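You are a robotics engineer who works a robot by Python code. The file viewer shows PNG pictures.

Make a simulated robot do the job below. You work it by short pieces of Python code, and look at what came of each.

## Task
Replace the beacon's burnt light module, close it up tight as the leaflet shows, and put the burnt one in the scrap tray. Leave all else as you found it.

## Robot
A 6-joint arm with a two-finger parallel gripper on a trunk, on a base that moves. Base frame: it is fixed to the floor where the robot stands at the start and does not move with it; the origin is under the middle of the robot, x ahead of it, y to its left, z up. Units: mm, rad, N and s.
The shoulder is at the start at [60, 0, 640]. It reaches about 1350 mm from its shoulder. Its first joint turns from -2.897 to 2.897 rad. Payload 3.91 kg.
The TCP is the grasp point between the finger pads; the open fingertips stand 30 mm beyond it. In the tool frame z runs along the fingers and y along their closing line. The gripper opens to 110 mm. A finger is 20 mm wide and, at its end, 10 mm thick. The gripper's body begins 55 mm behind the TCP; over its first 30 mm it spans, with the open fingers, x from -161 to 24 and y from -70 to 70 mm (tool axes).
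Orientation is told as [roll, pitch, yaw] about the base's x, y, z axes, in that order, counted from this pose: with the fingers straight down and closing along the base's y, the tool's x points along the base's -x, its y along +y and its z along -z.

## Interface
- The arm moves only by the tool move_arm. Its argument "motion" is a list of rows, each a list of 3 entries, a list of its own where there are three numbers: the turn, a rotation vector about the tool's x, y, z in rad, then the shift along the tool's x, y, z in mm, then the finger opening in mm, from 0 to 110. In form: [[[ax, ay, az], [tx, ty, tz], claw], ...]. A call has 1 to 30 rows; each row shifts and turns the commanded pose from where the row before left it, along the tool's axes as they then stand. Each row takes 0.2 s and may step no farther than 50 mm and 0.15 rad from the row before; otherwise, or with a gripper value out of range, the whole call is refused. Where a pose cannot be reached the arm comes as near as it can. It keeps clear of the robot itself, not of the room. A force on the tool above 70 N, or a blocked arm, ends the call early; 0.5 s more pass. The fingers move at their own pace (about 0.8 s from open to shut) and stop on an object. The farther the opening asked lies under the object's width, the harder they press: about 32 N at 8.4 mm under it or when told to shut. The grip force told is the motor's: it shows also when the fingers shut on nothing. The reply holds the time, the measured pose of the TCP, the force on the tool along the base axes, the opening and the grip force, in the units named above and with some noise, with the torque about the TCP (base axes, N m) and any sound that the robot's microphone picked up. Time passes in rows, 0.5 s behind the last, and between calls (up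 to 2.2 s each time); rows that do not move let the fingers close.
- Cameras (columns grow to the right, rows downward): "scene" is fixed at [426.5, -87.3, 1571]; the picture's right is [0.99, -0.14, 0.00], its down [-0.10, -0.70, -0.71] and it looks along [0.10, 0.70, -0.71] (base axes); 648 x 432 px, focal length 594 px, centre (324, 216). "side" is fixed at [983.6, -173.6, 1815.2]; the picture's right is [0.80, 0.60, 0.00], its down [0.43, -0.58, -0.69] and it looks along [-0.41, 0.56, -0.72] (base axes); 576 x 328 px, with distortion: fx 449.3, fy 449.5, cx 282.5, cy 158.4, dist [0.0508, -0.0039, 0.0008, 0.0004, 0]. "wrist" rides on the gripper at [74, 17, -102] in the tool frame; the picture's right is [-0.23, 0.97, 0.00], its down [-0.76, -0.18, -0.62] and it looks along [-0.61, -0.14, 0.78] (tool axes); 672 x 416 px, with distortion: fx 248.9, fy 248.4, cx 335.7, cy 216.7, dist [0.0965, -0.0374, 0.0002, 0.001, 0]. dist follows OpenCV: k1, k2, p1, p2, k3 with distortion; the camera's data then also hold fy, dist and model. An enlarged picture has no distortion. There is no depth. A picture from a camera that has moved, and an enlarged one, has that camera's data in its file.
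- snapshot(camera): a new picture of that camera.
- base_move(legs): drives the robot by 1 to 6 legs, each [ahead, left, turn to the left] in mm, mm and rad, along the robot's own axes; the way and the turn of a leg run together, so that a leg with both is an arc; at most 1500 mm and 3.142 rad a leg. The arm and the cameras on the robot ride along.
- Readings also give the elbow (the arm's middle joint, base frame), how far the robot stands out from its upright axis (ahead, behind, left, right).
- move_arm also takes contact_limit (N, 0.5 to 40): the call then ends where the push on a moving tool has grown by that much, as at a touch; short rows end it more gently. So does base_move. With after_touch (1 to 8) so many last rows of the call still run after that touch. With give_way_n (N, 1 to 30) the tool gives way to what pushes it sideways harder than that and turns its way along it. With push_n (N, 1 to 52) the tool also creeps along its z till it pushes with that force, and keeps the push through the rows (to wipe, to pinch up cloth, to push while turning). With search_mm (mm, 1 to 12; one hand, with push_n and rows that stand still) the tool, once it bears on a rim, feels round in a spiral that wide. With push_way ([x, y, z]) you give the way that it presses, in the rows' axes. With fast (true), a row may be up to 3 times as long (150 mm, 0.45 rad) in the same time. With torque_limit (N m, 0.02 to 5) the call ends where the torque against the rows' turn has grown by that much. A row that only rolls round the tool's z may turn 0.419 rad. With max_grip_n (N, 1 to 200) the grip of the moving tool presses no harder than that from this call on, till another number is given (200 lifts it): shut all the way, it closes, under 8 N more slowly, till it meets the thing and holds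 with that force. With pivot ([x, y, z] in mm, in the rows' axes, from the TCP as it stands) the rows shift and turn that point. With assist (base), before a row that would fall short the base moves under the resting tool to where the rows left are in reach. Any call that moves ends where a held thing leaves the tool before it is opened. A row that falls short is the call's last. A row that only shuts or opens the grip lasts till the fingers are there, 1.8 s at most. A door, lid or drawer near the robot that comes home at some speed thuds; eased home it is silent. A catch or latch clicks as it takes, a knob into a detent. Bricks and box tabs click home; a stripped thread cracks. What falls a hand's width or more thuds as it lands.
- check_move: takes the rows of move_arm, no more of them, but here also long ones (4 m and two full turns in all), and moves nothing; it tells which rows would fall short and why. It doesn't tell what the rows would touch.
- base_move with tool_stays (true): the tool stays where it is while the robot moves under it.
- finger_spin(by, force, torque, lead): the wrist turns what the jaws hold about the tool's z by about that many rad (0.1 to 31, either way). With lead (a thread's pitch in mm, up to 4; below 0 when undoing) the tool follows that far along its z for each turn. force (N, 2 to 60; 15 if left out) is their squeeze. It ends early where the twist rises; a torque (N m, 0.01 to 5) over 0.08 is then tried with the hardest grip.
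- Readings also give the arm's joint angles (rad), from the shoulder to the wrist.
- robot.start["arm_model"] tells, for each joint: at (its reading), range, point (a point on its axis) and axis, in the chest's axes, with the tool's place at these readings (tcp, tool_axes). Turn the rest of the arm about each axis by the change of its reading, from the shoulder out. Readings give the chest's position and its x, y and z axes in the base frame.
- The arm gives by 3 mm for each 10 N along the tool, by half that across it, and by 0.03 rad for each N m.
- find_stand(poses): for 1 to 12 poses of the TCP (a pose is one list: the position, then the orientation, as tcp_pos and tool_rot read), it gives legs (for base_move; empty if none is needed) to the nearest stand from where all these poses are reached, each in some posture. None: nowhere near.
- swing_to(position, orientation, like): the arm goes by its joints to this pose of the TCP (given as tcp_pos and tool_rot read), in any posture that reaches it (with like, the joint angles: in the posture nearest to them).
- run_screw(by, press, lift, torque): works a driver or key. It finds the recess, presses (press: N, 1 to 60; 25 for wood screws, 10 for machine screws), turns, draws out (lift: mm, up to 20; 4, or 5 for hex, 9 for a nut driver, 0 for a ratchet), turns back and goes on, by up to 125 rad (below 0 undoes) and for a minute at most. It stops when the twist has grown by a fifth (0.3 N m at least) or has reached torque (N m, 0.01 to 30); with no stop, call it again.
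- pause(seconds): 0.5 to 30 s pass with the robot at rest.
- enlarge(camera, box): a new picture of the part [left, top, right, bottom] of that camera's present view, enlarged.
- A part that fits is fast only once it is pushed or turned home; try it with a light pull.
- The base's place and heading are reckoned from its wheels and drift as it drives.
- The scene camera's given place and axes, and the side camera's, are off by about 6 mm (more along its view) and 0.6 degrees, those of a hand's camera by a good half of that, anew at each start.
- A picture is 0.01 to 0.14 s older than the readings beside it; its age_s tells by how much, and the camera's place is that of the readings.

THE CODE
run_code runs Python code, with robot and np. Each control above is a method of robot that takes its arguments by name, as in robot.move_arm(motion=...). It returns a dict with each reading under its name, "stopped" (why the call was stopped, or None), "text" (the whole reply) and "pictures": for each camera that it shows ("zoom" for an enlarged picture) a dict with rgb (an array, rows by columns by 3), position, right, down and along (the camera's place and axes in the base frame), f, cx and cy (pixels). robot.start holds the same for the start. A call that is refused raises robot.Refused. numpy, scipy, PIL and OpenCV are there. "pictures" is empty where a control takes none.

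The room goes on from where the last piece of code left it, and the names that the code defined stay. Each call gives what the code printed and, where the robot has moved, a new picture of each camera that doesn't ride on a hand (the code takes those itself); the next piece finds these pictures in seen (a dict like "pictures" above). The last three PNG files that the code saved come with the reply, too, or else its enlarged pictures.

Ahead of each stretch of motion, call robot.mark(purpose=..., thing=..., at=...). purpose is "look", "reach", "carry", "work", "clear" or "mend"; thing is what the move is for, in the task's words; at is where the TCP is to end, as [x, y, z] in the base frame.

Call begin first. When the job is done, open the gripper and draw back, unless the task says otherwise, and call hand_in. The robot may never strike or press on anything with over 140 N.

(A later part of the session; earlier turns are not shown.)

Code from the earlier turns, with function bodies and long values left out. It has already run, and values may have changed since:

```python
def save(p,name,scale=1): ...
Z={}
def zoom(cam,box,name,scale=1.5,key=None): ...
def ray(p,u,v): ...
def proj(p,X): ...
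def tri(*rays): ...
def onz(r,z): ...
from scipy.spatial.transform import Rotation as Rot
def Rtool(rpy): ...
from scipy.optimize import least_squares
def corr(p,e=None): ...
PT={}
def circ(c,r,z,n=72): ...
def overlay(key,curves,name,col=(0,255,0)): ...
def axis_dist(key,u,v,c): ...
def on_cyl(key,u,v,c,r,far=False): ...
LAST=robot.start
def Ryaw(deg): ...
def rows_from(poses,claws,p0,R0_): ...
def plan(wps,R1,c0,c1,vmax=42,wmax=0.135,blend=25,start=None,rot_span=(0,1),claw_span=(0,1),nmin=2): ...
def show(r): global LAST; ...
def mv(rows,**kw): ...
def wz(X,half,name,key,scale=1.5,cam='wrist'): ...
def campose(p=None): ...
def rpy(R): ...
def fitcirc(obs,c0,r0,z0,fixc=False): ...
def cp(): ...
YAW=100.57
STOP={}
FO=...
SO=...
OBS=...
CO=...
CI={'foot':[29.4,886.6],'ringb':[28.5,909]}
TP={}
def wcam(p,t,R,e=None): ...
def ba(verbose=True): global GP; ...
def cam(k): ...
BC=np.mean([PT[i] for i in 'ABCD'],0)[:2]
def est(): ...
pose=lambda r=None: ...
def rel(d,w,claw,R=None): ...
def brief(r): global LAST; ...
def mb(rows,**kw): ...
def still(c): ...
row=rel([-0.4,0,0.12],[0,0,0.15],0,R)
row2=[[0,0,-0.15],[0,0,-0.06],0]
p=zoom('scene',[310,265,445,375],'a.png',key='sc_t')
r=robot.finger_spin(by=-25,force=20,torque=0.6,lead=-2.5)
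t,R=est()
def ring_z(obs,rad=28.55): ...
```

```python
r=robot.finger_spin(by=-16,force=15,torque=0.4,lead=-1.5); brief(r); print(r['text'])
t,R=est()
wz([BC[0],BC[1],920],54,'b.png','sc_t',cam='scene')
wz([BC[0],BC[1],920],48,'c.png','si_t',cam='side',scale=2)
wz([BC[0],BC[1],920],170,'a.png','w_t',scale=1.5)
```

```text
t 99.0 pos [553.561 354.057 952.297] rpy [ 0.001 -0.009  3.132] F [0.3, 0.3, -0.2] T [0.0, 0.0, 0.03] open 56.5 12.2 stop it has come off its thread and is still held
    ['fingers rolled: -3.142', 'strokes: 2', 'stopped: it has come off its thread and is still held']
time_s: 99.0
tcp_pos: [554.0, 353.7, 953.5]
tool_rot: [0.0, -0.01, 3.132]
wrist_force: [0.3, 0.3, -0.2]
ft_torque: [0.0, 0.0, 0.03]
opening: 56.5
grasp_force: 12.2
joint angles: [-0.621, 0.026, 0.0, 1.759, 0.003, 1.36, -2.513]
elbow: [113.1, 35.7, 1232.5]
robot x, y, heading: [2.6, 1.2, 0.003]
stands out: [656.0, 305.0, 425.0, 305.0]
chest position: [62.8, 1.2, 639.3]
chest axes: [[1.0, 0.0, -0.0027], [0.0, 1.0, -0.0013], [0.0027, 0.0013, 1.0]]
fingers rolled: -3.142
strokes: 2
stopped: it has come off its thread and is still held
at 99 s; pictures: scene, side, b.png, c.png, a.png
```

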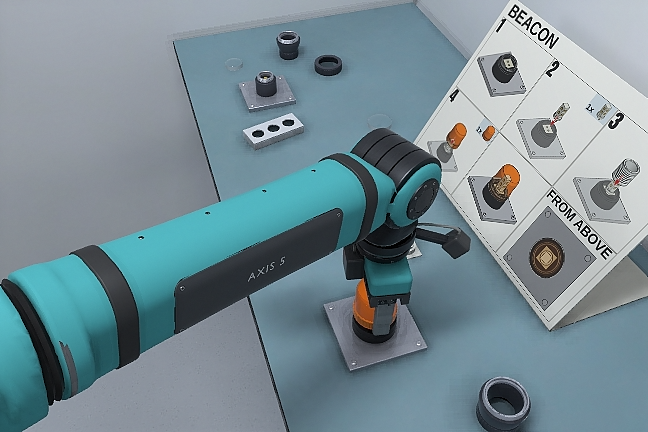

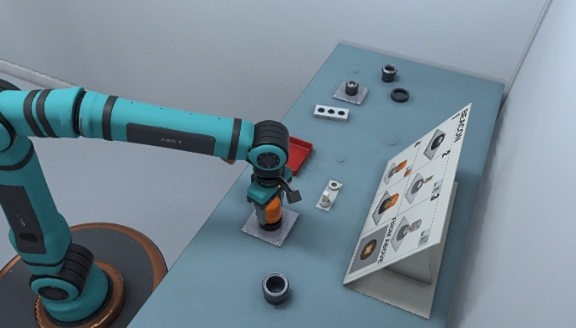

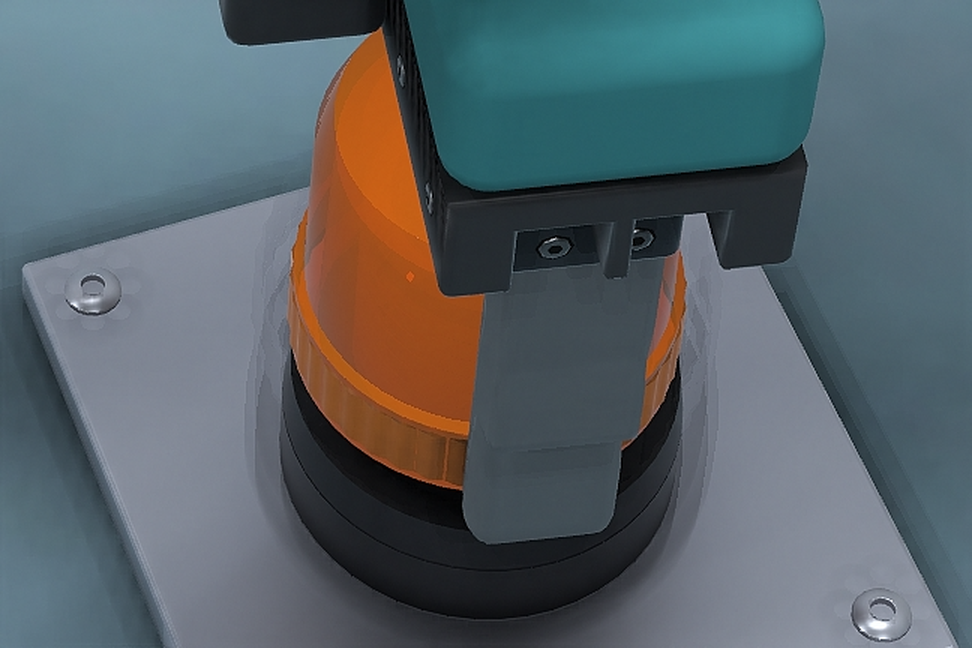

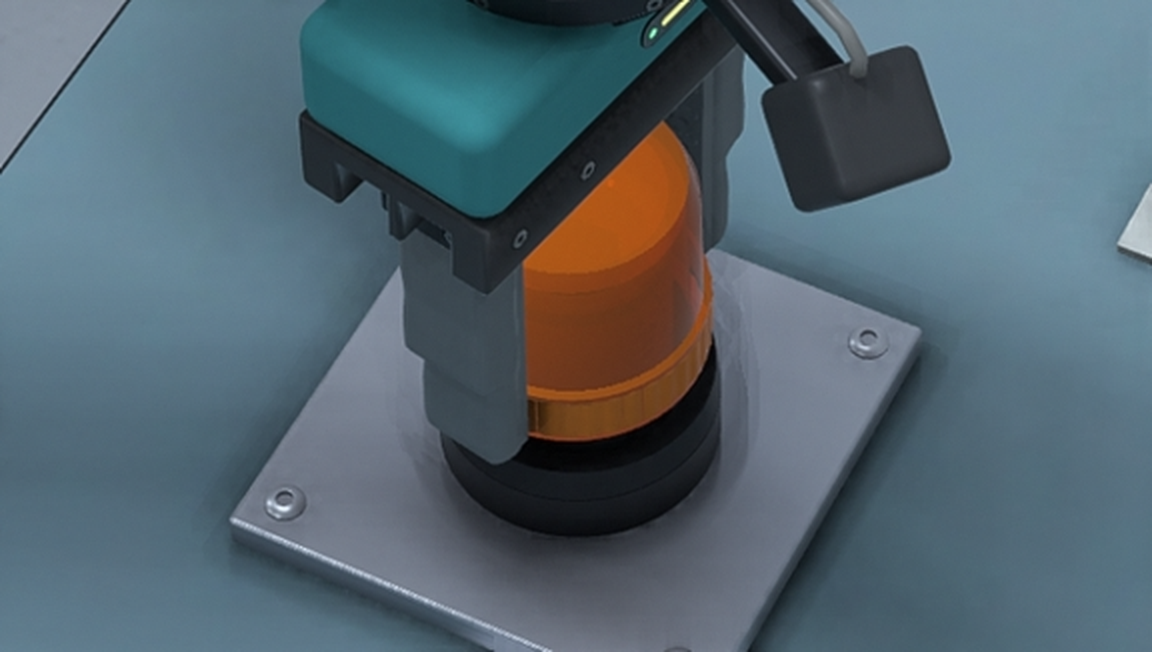

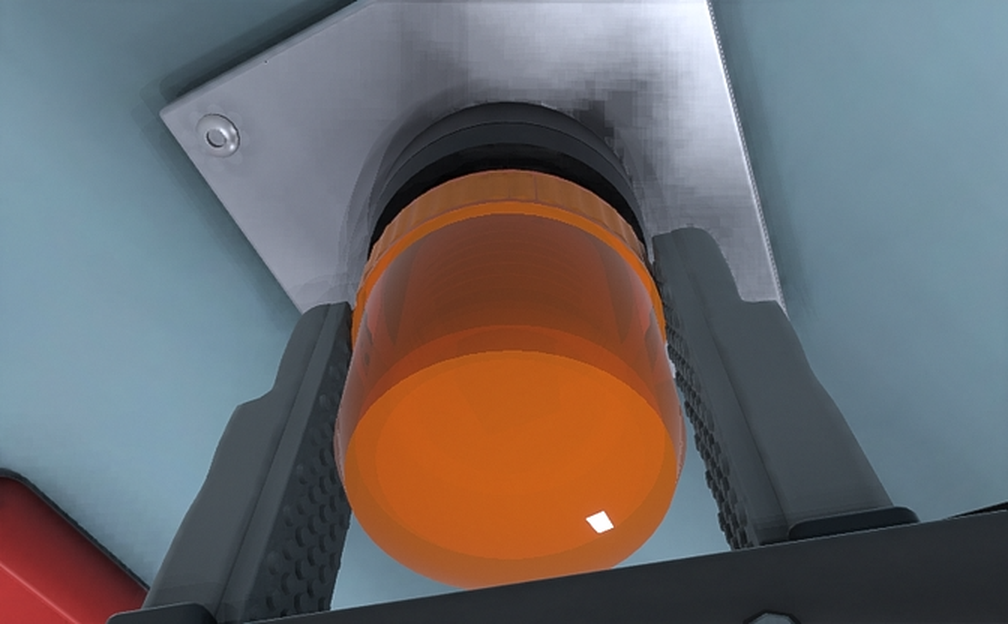

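```python
print(ring_z([('sc_t',455,489),('si_t',570,440)]))
DOME=np.array([570.,238.])
robot.mark(purpose='carry',thing="beacon's dome",at=[570,238,913])
t,R=est()
rows=plan([[t[0],t[1],1030],[DOME[0],DOME[1],1030],[DOME[0],DOME[1],921]],Ryaw(YAW),0,0,vmax=32,blend=[28,45],rot_span=(0.2,0.85))
print(len(rows)); print(robot.check_move(motion=rows)['text'])
r=mb(rows,max_grip_n=20)
wz([DOME[0],DOME[1],890],54,'b.png','sc_t',cam='scene')
wz([BC[0],BC[1],920],48,'c.png','si_t',cam='side',scale=2)
wz([DOME[0],DOME[1],900],170,'a.png','w_t',scale=1.5)
```

```text
[918.45, 919.5]
19
every row is in reach
t 103.2 pos [571.91  238.112 920.362] rpy [-0.004  0.004  1.759] F [0.5, 0.2, 0.7] T [0.01, -0.02, -0.02] open 56.1 18.2 stop None
at 103 s; pictures: scene, side, b.png, c.png, a.png
```

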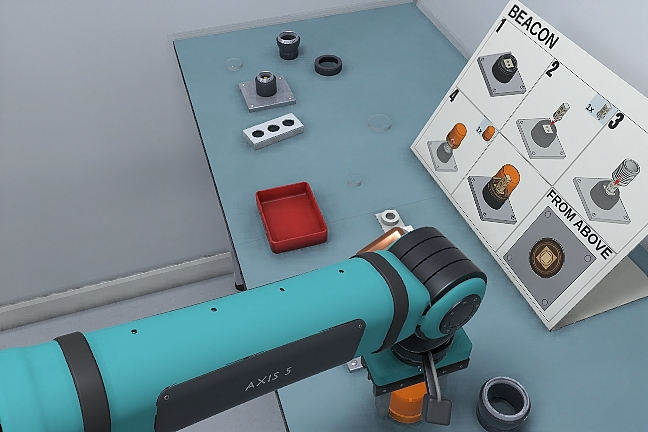

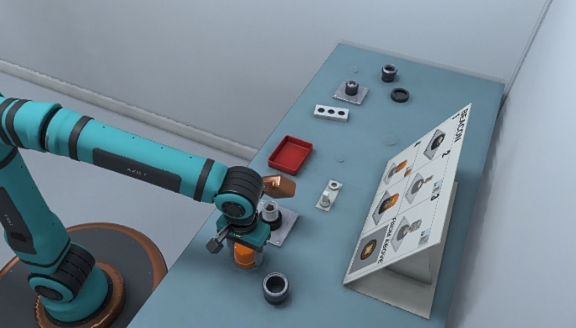

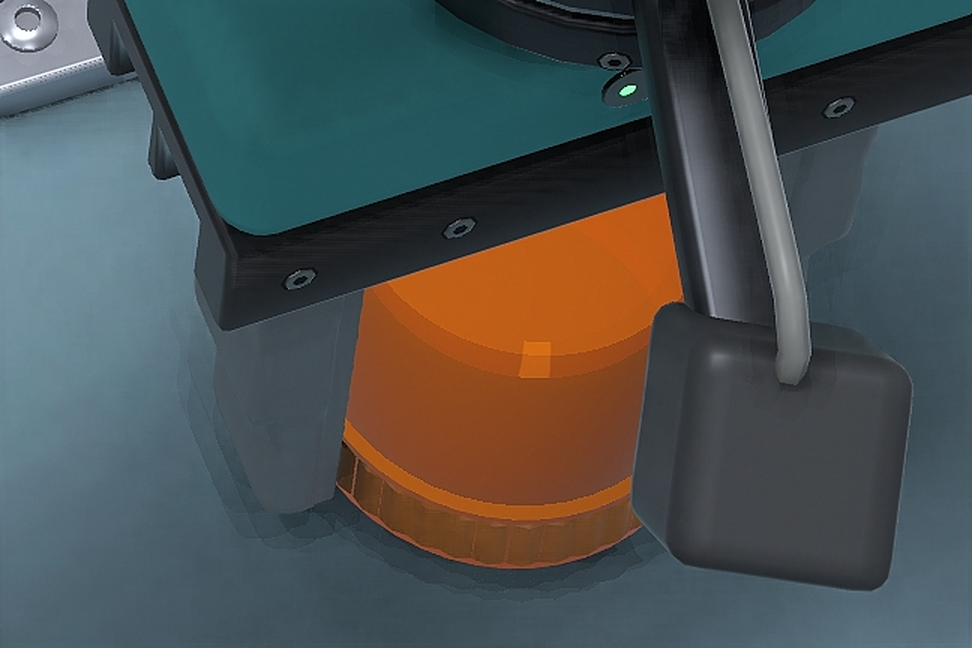

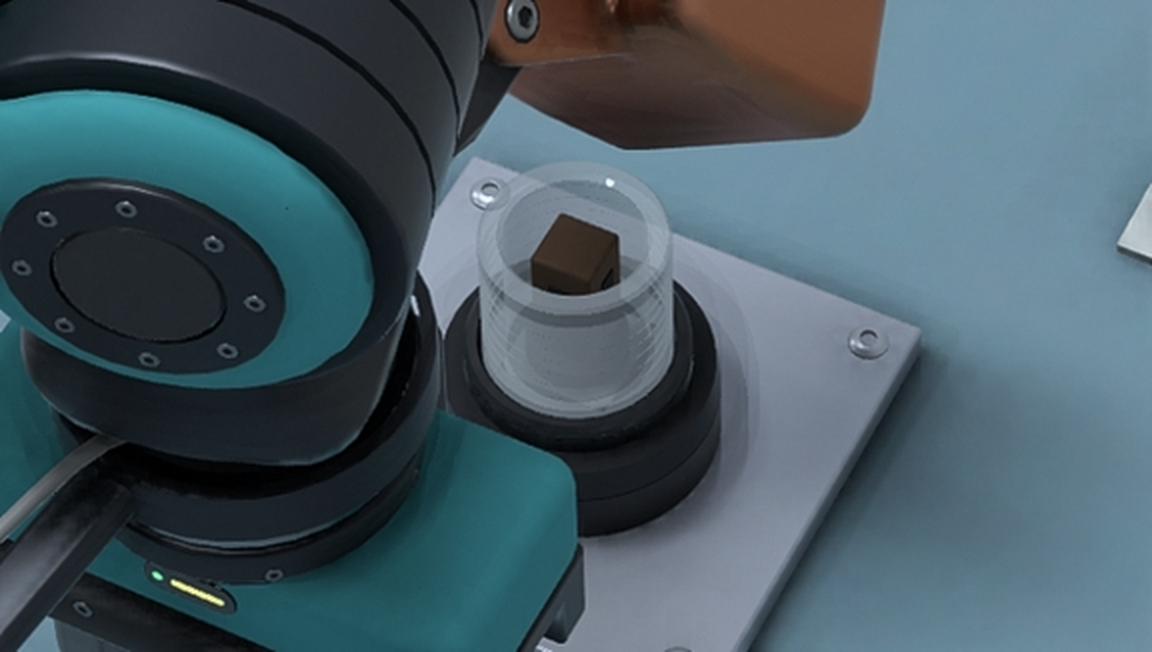

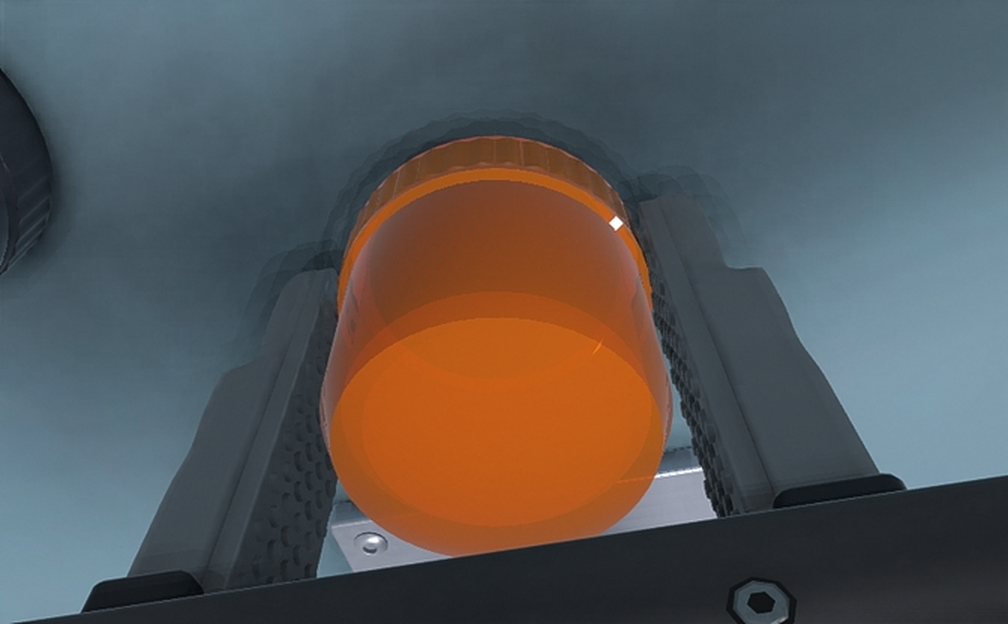

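```python
print('lens top',axis_dist('si_t',477,236,BC),axis_dist('si_t',673,236,BC), on_cyl('si_t',575,162,BC,20,True), on_cyl('si_t',575,313,BC,20))
R=est()[1]
r=mb([rel([0,0,-3],[0.002,-0.002,0],0,R),rel([0,0,-2.5],[0,0,0],0,R)]+[rel([0,0,-1],[0,0,0],0,R)]*7,contact_limit=3)
DOME_T,DOME_R=est()
wz([DOME[0],DOME[1],900],170,'a.png','w_dome',scale=1.5)
```

```text
lens top (np.float64(19.849059514293536), np.float64(952.0933623974182)) (np.float64(20.0661479903699), np.float64(949.96500748007)) [541.438 370.081 949.442] [565.977 338.493 950.798]
t 105.2 pos [571.052 238.013 912.098] rpy [-0.005 -0.004  1.758] F [0.5, -0.3, 1.2] T [0.02, 0.03, -0.01] open 56.1 18.9 stop stopped in row 8: the force on the tool changed by as much as was asked; the commanded pose now lies on the row's line, as far along as the tool got
    ["stopped in row 8: the force on the tool changed by as much as was asked; the commanded pose now lies on the row's line, as far along as the tool got"]
at 105 s; pictures: scene, side, a.png
```

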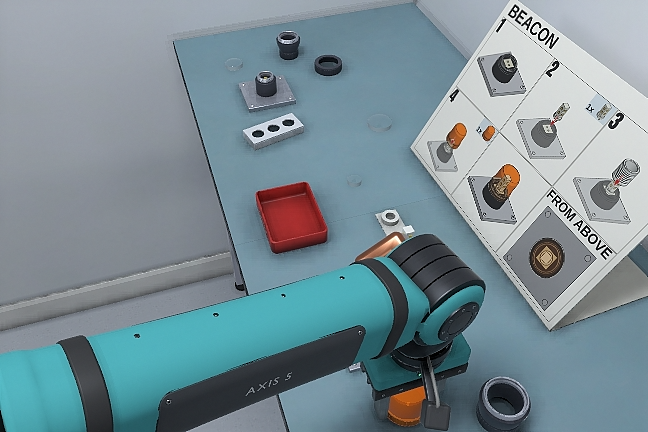

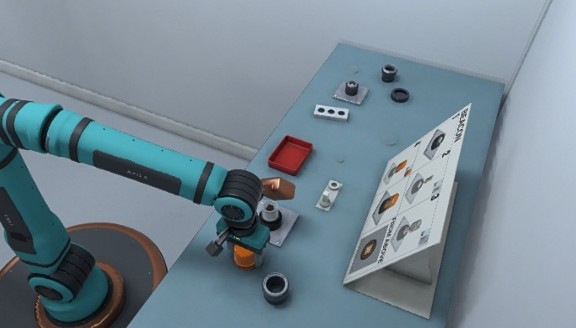

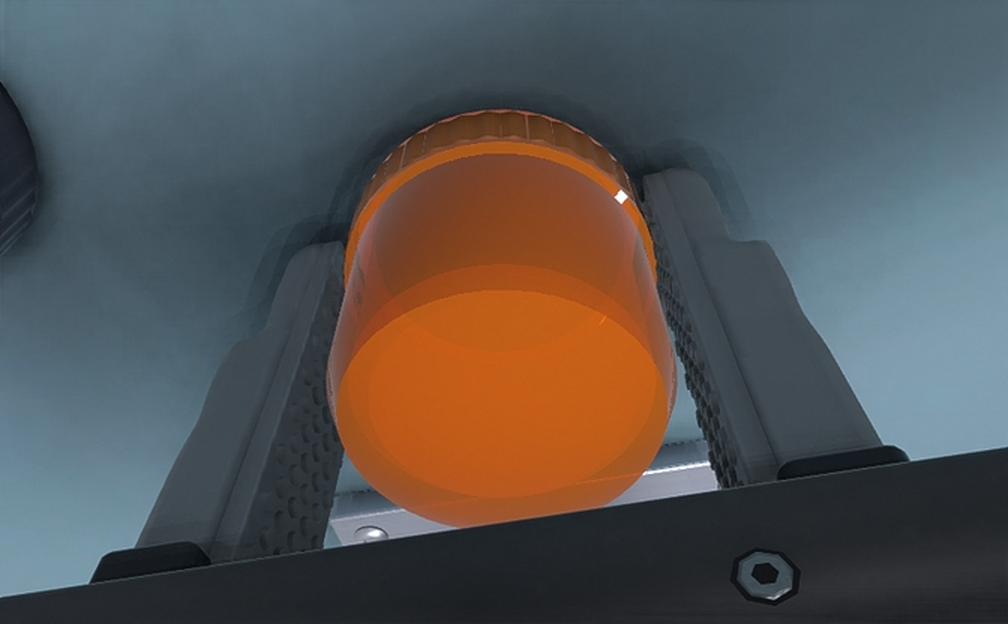

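```python
robot.mark(purpose='clear',thing="beacon's dome",at=[571,238,990])
r=mb([still(70)])
robot.mark(purpose='reach',thing="beacon's inner lens",at=[float(BC[0]),float(BC[1]),955])
t,R=est()
rows=plan([[t[0],t[1],1015],[BC[0],BC[1],1015],[BC[0],BC[1],992]],Ryaw(YAW),70,58,vmax=36,blend=[35,20],claw_span=(0.45,0.9))
r=mb(rows)
wz([BC[0],BC[1]-10,900],150,'a.png','w3_b',scale=2)
wz([BC[0],BC[1],935],54,'b.png','sc_g3',cam='scene')
wz([BC[0],BC[1],945],48,'c.png','si_g3',cam='side',scale=2)
STOP['3']=[(np.array(LAST['tcp_pos']),Rtool(LAST['tool_rot'])),campose()]
for k in ['w3_b','sc_g3','si_g3']: Z[k]['stop']='3'
```

```text
t 105.8 pos [572.077 239.257 912.452] rpy [-0.003 -0.004  1.758] F [0.5, 0.2, -0.5] T [-0.01, 0.01, -0.02] open 70.4 0.0 stop None
    ['mean force: [0.0, -0.2, 0.51]']
t 108.3 pos [553.812 352.409 992.618] rpy [-0.001  0.005  1.757] F [0.1, 0.2, 0.7] T [0.02, -0.02, -0.01] open 58.3 0.1 stop None
at 108 s; pictures: scene, side, a.png, b.png, c.png
```

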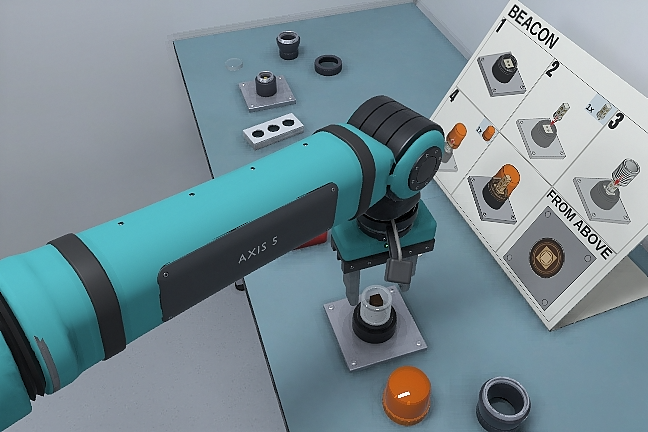

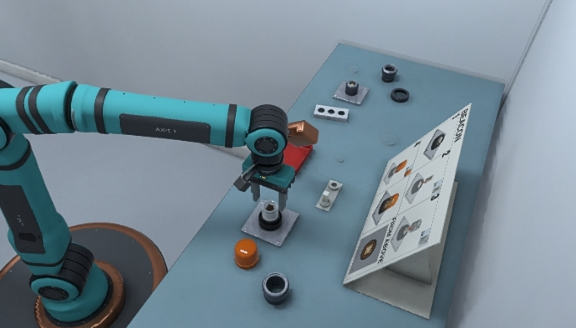

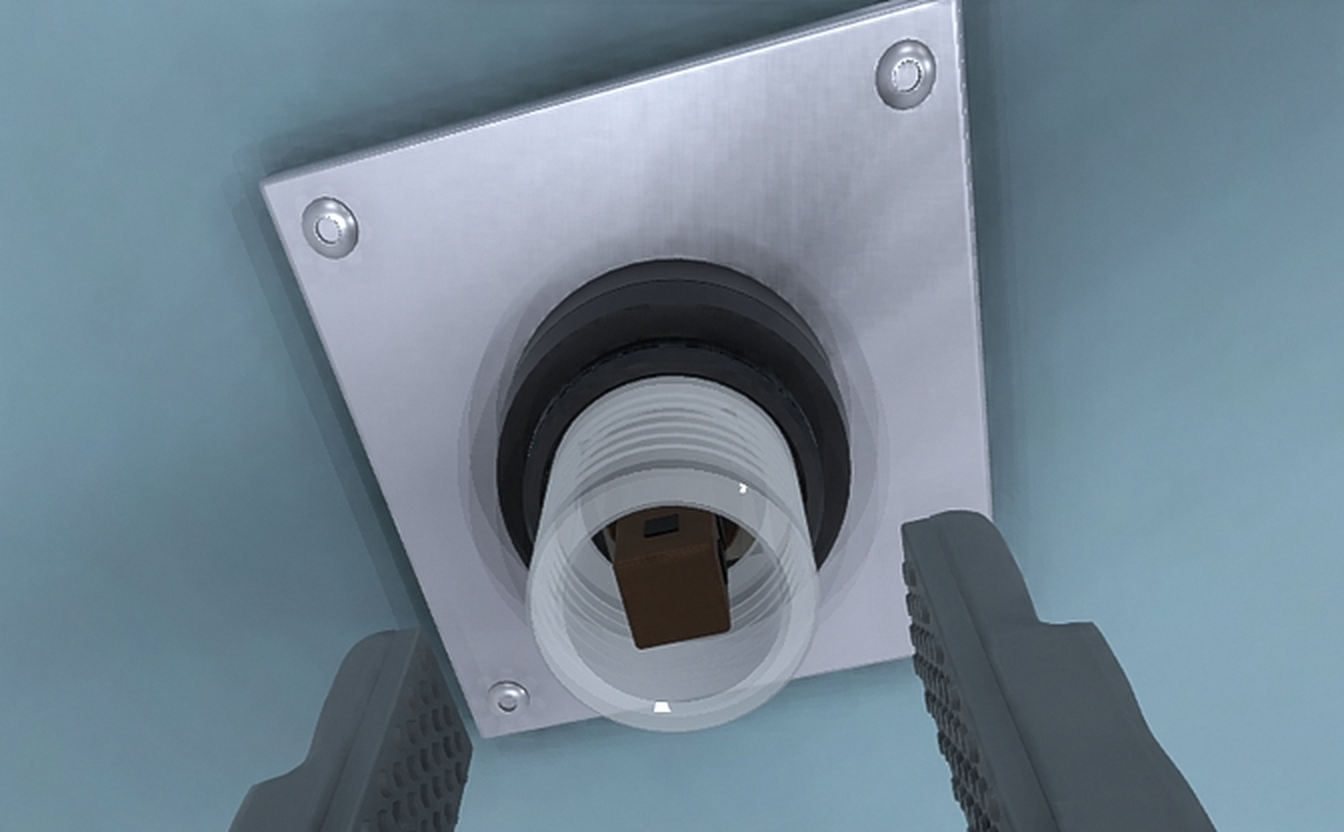

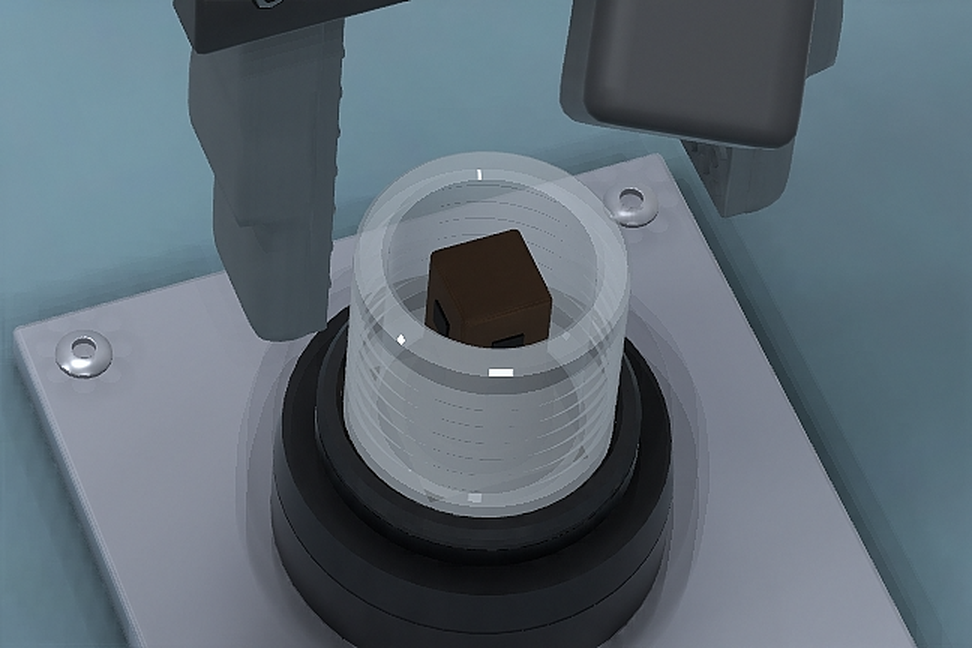

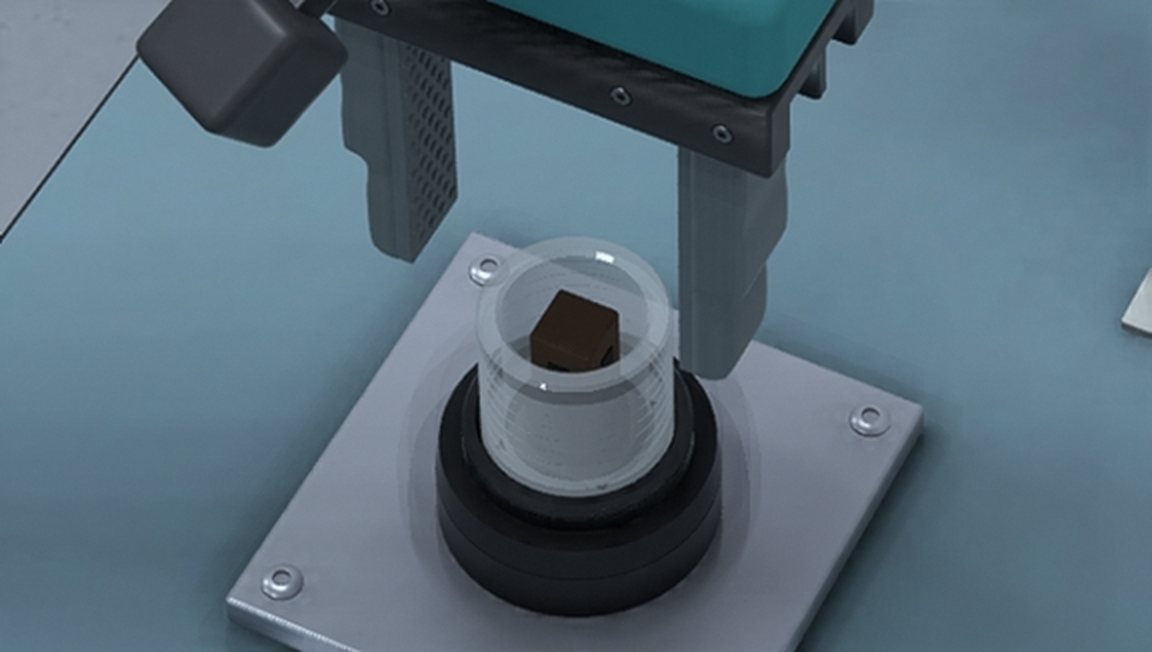

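```python
OBS+=[('w3_b','B',906,75,1.5),('w3_b','C',328,230,1.5),('w3_b','D',508,699,1.5),('sc_g3','A',84,348,1.5),('sc_g3','D',630,199,1.5),('si_g3','A',488,266,1.5),('si_g3','B',281,578,1.5),('si_g3','D',870,415,1.5)]
FO+=[('w3_b',(1,-1,29.1),421,628,2),('w3_b',(-1,-1,29.1),473,748,2),('w3_b',(1,1,29.1),902,526,2),('sc_g3',(1,-1,29.1),726,216,3),('sc_g3',(1,1,29.1),326,329,3),('si_g3',(1,1,29.1),412,261,3),('si_g3',(-1,1,29.1),457,196,3)]
SO+=[('si_g3',1,379,6,2),('si_g3',-1,621,95,1.5),('si_g3',-2,722,133,1.5)]
for n,a,b,c in [('o1',(468,321),(715,541),(531,333)),('o2',(552,296),(614,562),(590,354)),('o3',(517,229),(637,649),(619,311)),('o4',(431,252),(731,629),(562,290))]:
    OBS+=[('sc_g3',n,*a,4),('w3_b',n,*b,4),('si_g3',n,*c,4)]; PT[n]=np.array([553,354,943.])
CO+=[('foot','w3_b',668,259),('foot','si_g3',578,616)]
ba()
BC=np.mean([PT[i] for i in 'ABCD'],0)[:2]
print('old module',np.mean([PT['o%d'%i] for i in (1,2,3,4)],0))
def fitcirc(obs,c0,r0,z0,fixc=False):
    def res(x):
        c=c0 if fixc else x[:2]
        return np.array([np.linalg.norm(onz(ray(cam(k),u,v),x[3])[:2]-c)-x[2] for k,u,v in obs]+[1e-3*(x[0]-c0[0]),1e-3*(x[1]-c0[1])])
    s=least_squares(res,[c0[0],c0[1],r0,z0]); return s.x,np.abs(s.fun).max()
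print('lens top outer',fitcirc([('sc_g3',490,152),('sc_g3',354,262),('sc_g3',628,262),('sc_g3',490,374),('w3_b',680,731),('w3_b',528,605),('w3_b',817,598),('si_g3',574,237),('si_g3',476,314),('si_g3',671,314),('si_g3',574,392)],BC,20,950))
print('lens top inner',fitcirc([('sc_g3',490,169),('sc_g3',383,258),('sc_g3',599,258),('sc_g3',490,348),('w3_b',672,505),('w3_b',560,602),('w3_b',786,596),('w3_b',676,704),('si_g3',574,251),('si_g3',574,373)],BC,16,950))
print('neck inner',fitcirc([('sc_g3',485,517),('w3_b',668,376),('si_g3',577,497),('sc_g3',345,415)],BC,21,917,True))
```

```text
('w3_b', 'D') [-0.1  2. ]
('w1_b', -1, 1) [ 1.8 -4.9]
cost 32.30309549895399 gripper [  9.763  29.95    0.964  23.892  25.188  45.962 -64.073] {'foot': array([ 29.782, 887.381]), 'ringb': array([ 28.546, 909.169])}
scene [ 2.553  4.2   -4.086] [-0.513 -0.63  -0.256] [1.359 1.316 1.465]
side [0.132 0.256 4.294] [ 0.251  0.012 -0.08 ] [1.66  1.85  2.255]
wrist [-0.224 -2.37   4.84 ] [-0.188 -0.11  -0.038] [0.157 0.321 0.488]
stop 0 [ 212.709  554.308 1096.442] [0.181 1.387 0.305] [0.501 0.486 0.456]
stop 1 [ 551.083  354.053 1007.202] [   1.89     4.998 1752.763] [0.324 0.346 0.344]
stop 2 [553.624 354.539 940.307] [  -1.648   -3.39  1752.338] [0.326 0.356 0.364]
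stop 3 [553.739 352.541 992.879] [  -1.178    4.51  1756.644] [0.327 0.356 0.365]
A [500.084 390.905 888.701] [0.327 0.409 0.626]
B [516.918 300.561 888.69 ] [0.341 0.408 0.626]
C [607.274 317.398 888.706] [0.396 0.421 0.623]
D [590.45  407.717 888.657] [0.378 0.434 0.628]
h1 [616.648 465.901 881.427] [0.478 0.638 0.871]
h2 [651.607 472.433 881.42 ] [0.526 0.659 0.872]
h3 [632.569 574.273 881.439] [0.561 0.789 0.875]
h4 [597.615 567.735 881.432] [0.516 0.779 0.874]
m1 [625.167 480.456 924.461] [0.555 0.782 0.912]
m2 [638.203 482.85  924.472] [0.564 0.808 0.912]
m3 [635.771 496.11  924.471] [0.573 0.804 0.912]
m4 [622.735 493.715 924.457] [0.552 0.821 0.912]
o1 [548.398 345.679 948.229] [0.515 1.034 1.64 ]
o2 [561.544 348.414 948.075] [0.493 1.021 1.587]
o3 [559.202 361.977 946.963] [0.494 1.068 1.576]
o4 [546.012 359.803 946.371] [0.495 1.075 1.613]
ring [618.699 551.233 891.182] [0.534 0.902 1.053]
centre [553.681 354.146 888.688] side 91.91166036215259 ang 10.555367117551734
old module [553.789 353.968 947.41 ]
lens top outer (array([553.763, 354.244,  19.727, 950.199]), np.float64(0.3885991466287919))
lens top inner (array([553.806, 354.698,  15.519, 950.215]), np.float64(0.6901460619741737))
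neck inner (array([553.681, 354.146,  19.766, 914.96 ]), np.float64(0.22164639998829827))
at 108 s; pictures: none, as the robot has not moved
```

```python
t,R=TP['3']
Rt_=Rtool([0,0.002,np.radians(YAW)])
rows=plan([[553.75,354.25,975],[553.75,354.25,955.5]],Rt_,58,48,vmax=16,blend=5,start=(t,R),rot_span=(0,0.6))
r=mb(rows+[still(0)],max_grip_n=10)
LENS_T,LENS_R=est()
wz([BC[0],BC[1]-25,900],170,'a.png','w4_b',scale=2)
STOP['4']=[(np.array(LAST['tcp_pos']),Rtool(LAST['tool_rot'])),campose()]; Z['w4_b']['stop']='4'
```

```text
t 110.4 pos [552.29  355.568 954.229] rpy [-0.003  0.004  1.756] F [1.8, -0.8, 1.0] T [-0.02, -0.04, 0.03] open 39.9 9.1 stop None
at 110 s; pictures: scene, side, a.png
```

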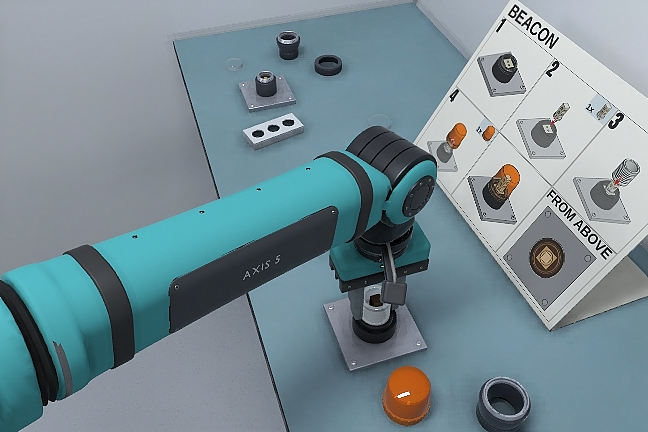

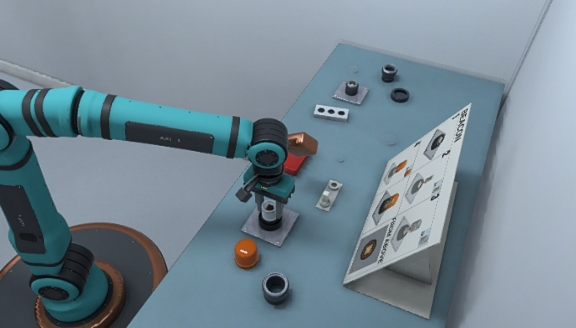

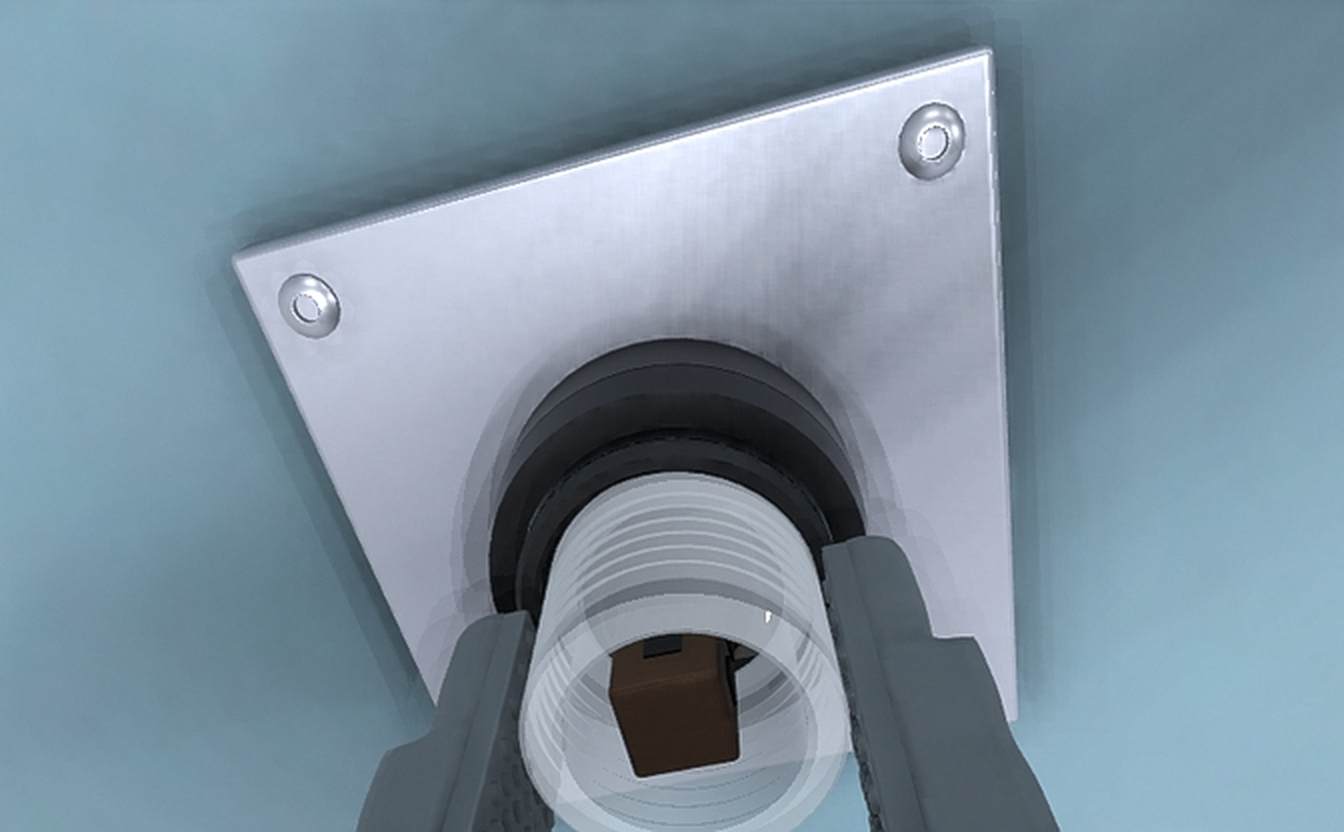

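```python
def locate(stop,obs,cobs=(),verbose=True):
    t0_,R0_=STOP[stop][0]
    def T(x): return t0_+x[:3],Rot.from_rotvec(x[3:]).as_matrix()@R0_
    def res(x):
        t,R=T(x); out=[]
        for k,n,u,v in obs: out.extend((proj(wcam(Z[k],t,R),PT[n])[0]-(u,v))/1.5)
        for n,k,u,v in cobs: out.append((np.linalg.norm(onz(ray(wcam(Z[k],t,R),u,v),CI[n][1])[:2]-BC)-CI[n][0])/0.25)
        for tm,Rm in STOP[stop]: out.extend((t-tm)/0.8); out.extend(Rot.from_matrix(R@Rm.T).as_rotvec()/0.0015)
        return np.array(out)
    s=least_squares(res,np.zeros(6),x_scale=[1,1,1,.005,.005,.005]); TP[stop]=T(s.x)
    if verbose: print('stop',stop,TP[stop][0],rpy(TP[stop][1]),'res',np.abs(s.fun).max().round(2))
    return TP[stop]
t,R=locate('4',[('w4_b','B',934,143),('w4_b','C',307,308)],[('foot','w4_b',672,338)])
print('lens axis in tool',R.T@(np.array([553.75,354.25,930])-t))
LENS=np.array([662.,378.])
robot.mark(purpose='carry',thing="beacon's inner lens",at=[662,378,925])
rows=plan([[t[0],t[1],1028],[LENS[0],LENS[1],1028],[LENS[0],LENS[1],935]],R,0,0,vmax=30,blend=[22,40],start=(t,R))
print(len(rows))
r=mb(rows)
wz([LENS[0],LENS[1],900],170,'a.png','w_t',scale=1.5)
wz([BC[0],BC[1],925],40,'b.png','sc_t',cam='scene')
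wz([LENS[0],LENS[1],900],48,'c.png','si_t',cam='side',scale=2)
```

```text
stop 4 [552.33  355.691 954.016] [-0.003  0.004  1.756] res 1.48
lens axis in tool [ 1.582 -1.066 24.026]
12
t 113.2 pos [662.903 377.706 934.253] rpy [0.001 0.003 1.756] F [0.5, -0.2, -0.6] T [-0.03, 0.04, -0.01] open 39.8 8.0 stop None
at 113 s; pictures: scene, side, a.png, b.png, c.png
```

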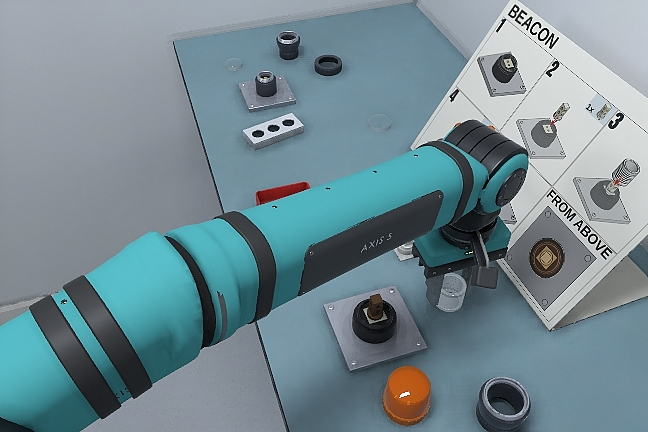

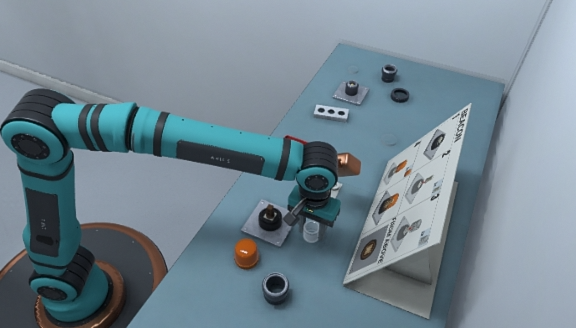

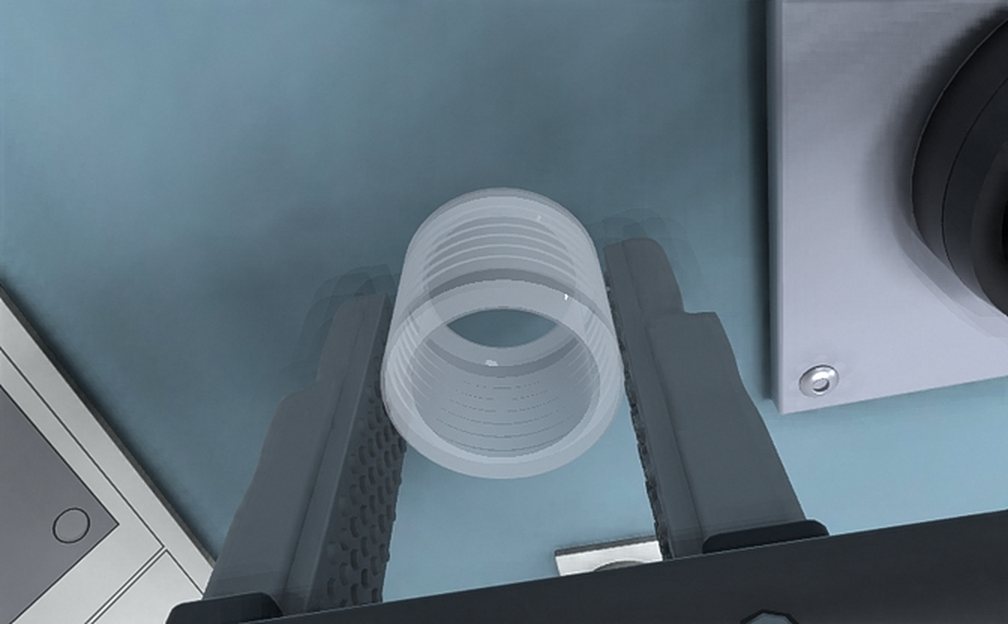

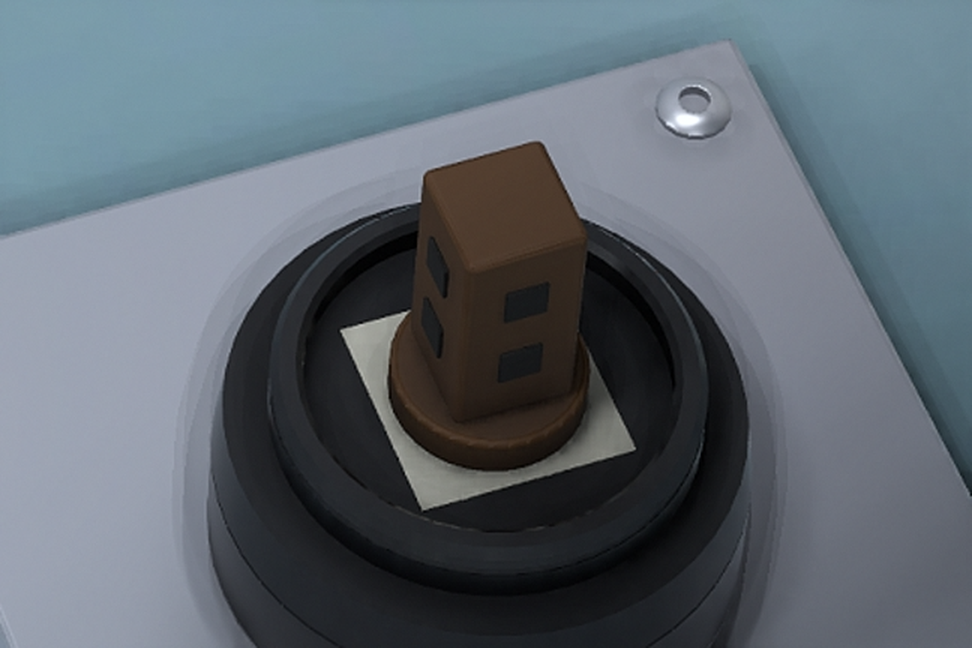

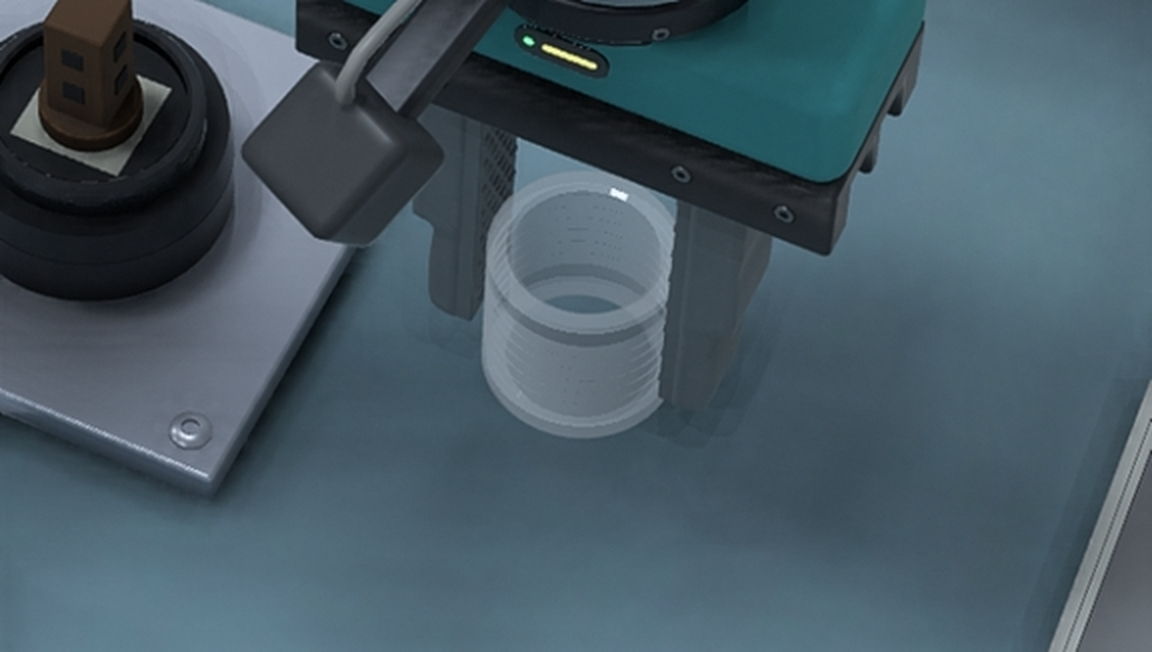

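```python
Z['sc_old']=Z['sc_t']; Z['w_lens']=Z['w_t']
t,R=est(); c=(t+R@[1.58,0,24])[:2]
print('lens bottom',on_cyl('si_t',580,437,c,19.75), 'top',on_cyl('si_t',578,170,c,19.75,True))
for uv in [(341,330),(421,511),(636,448)]: print([onz(ray(cam('sc_old'),*uv),z) for z in (911,912,913)])
print('top',[onz(ray(cam('sc_old'),*uv),947) for uv in [(424,173),(541,140),(587,236),(470,270)]])
r=mb([rel([0,0,-4],[0,0,0],0,R),rel([0,0,-3],[0,0,0],0,R)]+[rel([0,0,-1.2],[0,0,0],0,R)]*9,contact_limit=2.5)
LENS_T,LENS_R=est()
```

```text
lens bottom [674.226 359.688 893.724] top [650.372 391.091 930.434]
[array([539.731, 365.549, 911.   ]), array([539.562, 364.854, 912.   ]), array([539.392, 364.158, 913.   ])]
[array([544.082, 340.876, 911.   ]), array([543.906, 340.218, 912.   ]), array([543.731, 339.56 , 913.   ])]
[array([568.903, 345.732, 911.   ]), array([568.69 , 345.066, 912.   ]), array([568.477, 344.401, 913.   ])]
top [array([546.062, 359.345, 947.   ]), array([559.308, 361.938, 947.   ]), array([561.642, 348.866, 947.   ]), array([548.514, 346.225, 947.   ])]
t 116.1 pos [661.309 377.046 920.482] rpy [-0.     0.003  1.757] F [0.5, -0.5, 0.5] T [-0.03, -0.01, -0.02] open 39.8 8.8 stop stopped in row 11: the force on the tool changed by as much as was asked; the commanded pose now lies on the row's line, as far along as the tool got
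    ["stopped in row 11: the force on the tool changed by as much as was asked; the commanded pose now lies on the row's line, as far along as the tool got"]
at 116 s; pictures: scene, side
```

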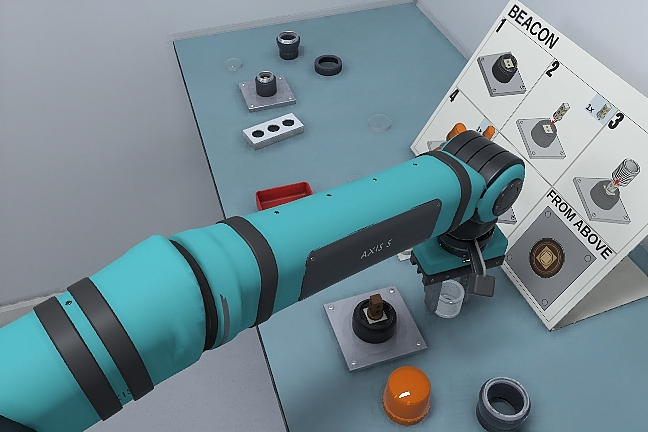

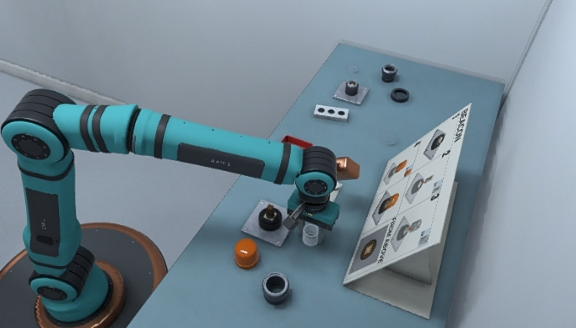

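```python
robot.mark(purpose='clear',thing="beacon's inner lens",at=[661,377,990])
r=mb([still(54)])
robot.mark(purpose='reach',thing="burnt light module",at=[553.8,354.1,954])
t,R=est()
rows=plan([[t[0],t[1],1008],[BC[0]+1,BC[1],1008],[BC[0]+1,BC[1],986]],Rtool([0,0.002,np.radians(YAW)]),54,30,vmax=36,blend=[35,20],claw_span=(0.3,0.85))
r=mb(rows)
def newstop(n,keys):
    STOP[n]=[(np.array(LAST['tcp_pos']),Rtool(LAST['tool_rot'])),campose()]
    for k in keys: Z[k]['stop']=n
wz([BC[0],BC[1]-10,900],150,'a.png','w5_b',scale=2)
wz([BC[0],BC[1],935],60,'b.png','w5_c',scale=1.5)
wz([LENS[0],LENS[1],900],54,'c.png','sc_lens',cam='scene')
newstop('5',['w5_b','w5_c'])
```

```text
t 116.5 pos [662.128 376.603 919.651] rpy [0.001 0.004 1.756] F [-0.2, -0.1, -0.1] T [0.03, 0.01, 0.01] open 53.5 0.0 stop None
    ['mean force: [0.04, 0.26, 0.01]']
t 118.6 pos [557.221 354.979 987.05 ] rpy [-0.002  0.001  1.754] F [-1.0, 0.6, 1.1] T [-0.02, 0.0, 0.01] open 32.7 0.0 stop None
at 119 s; pictures: scene, side, a.png, b.png, c.png
```

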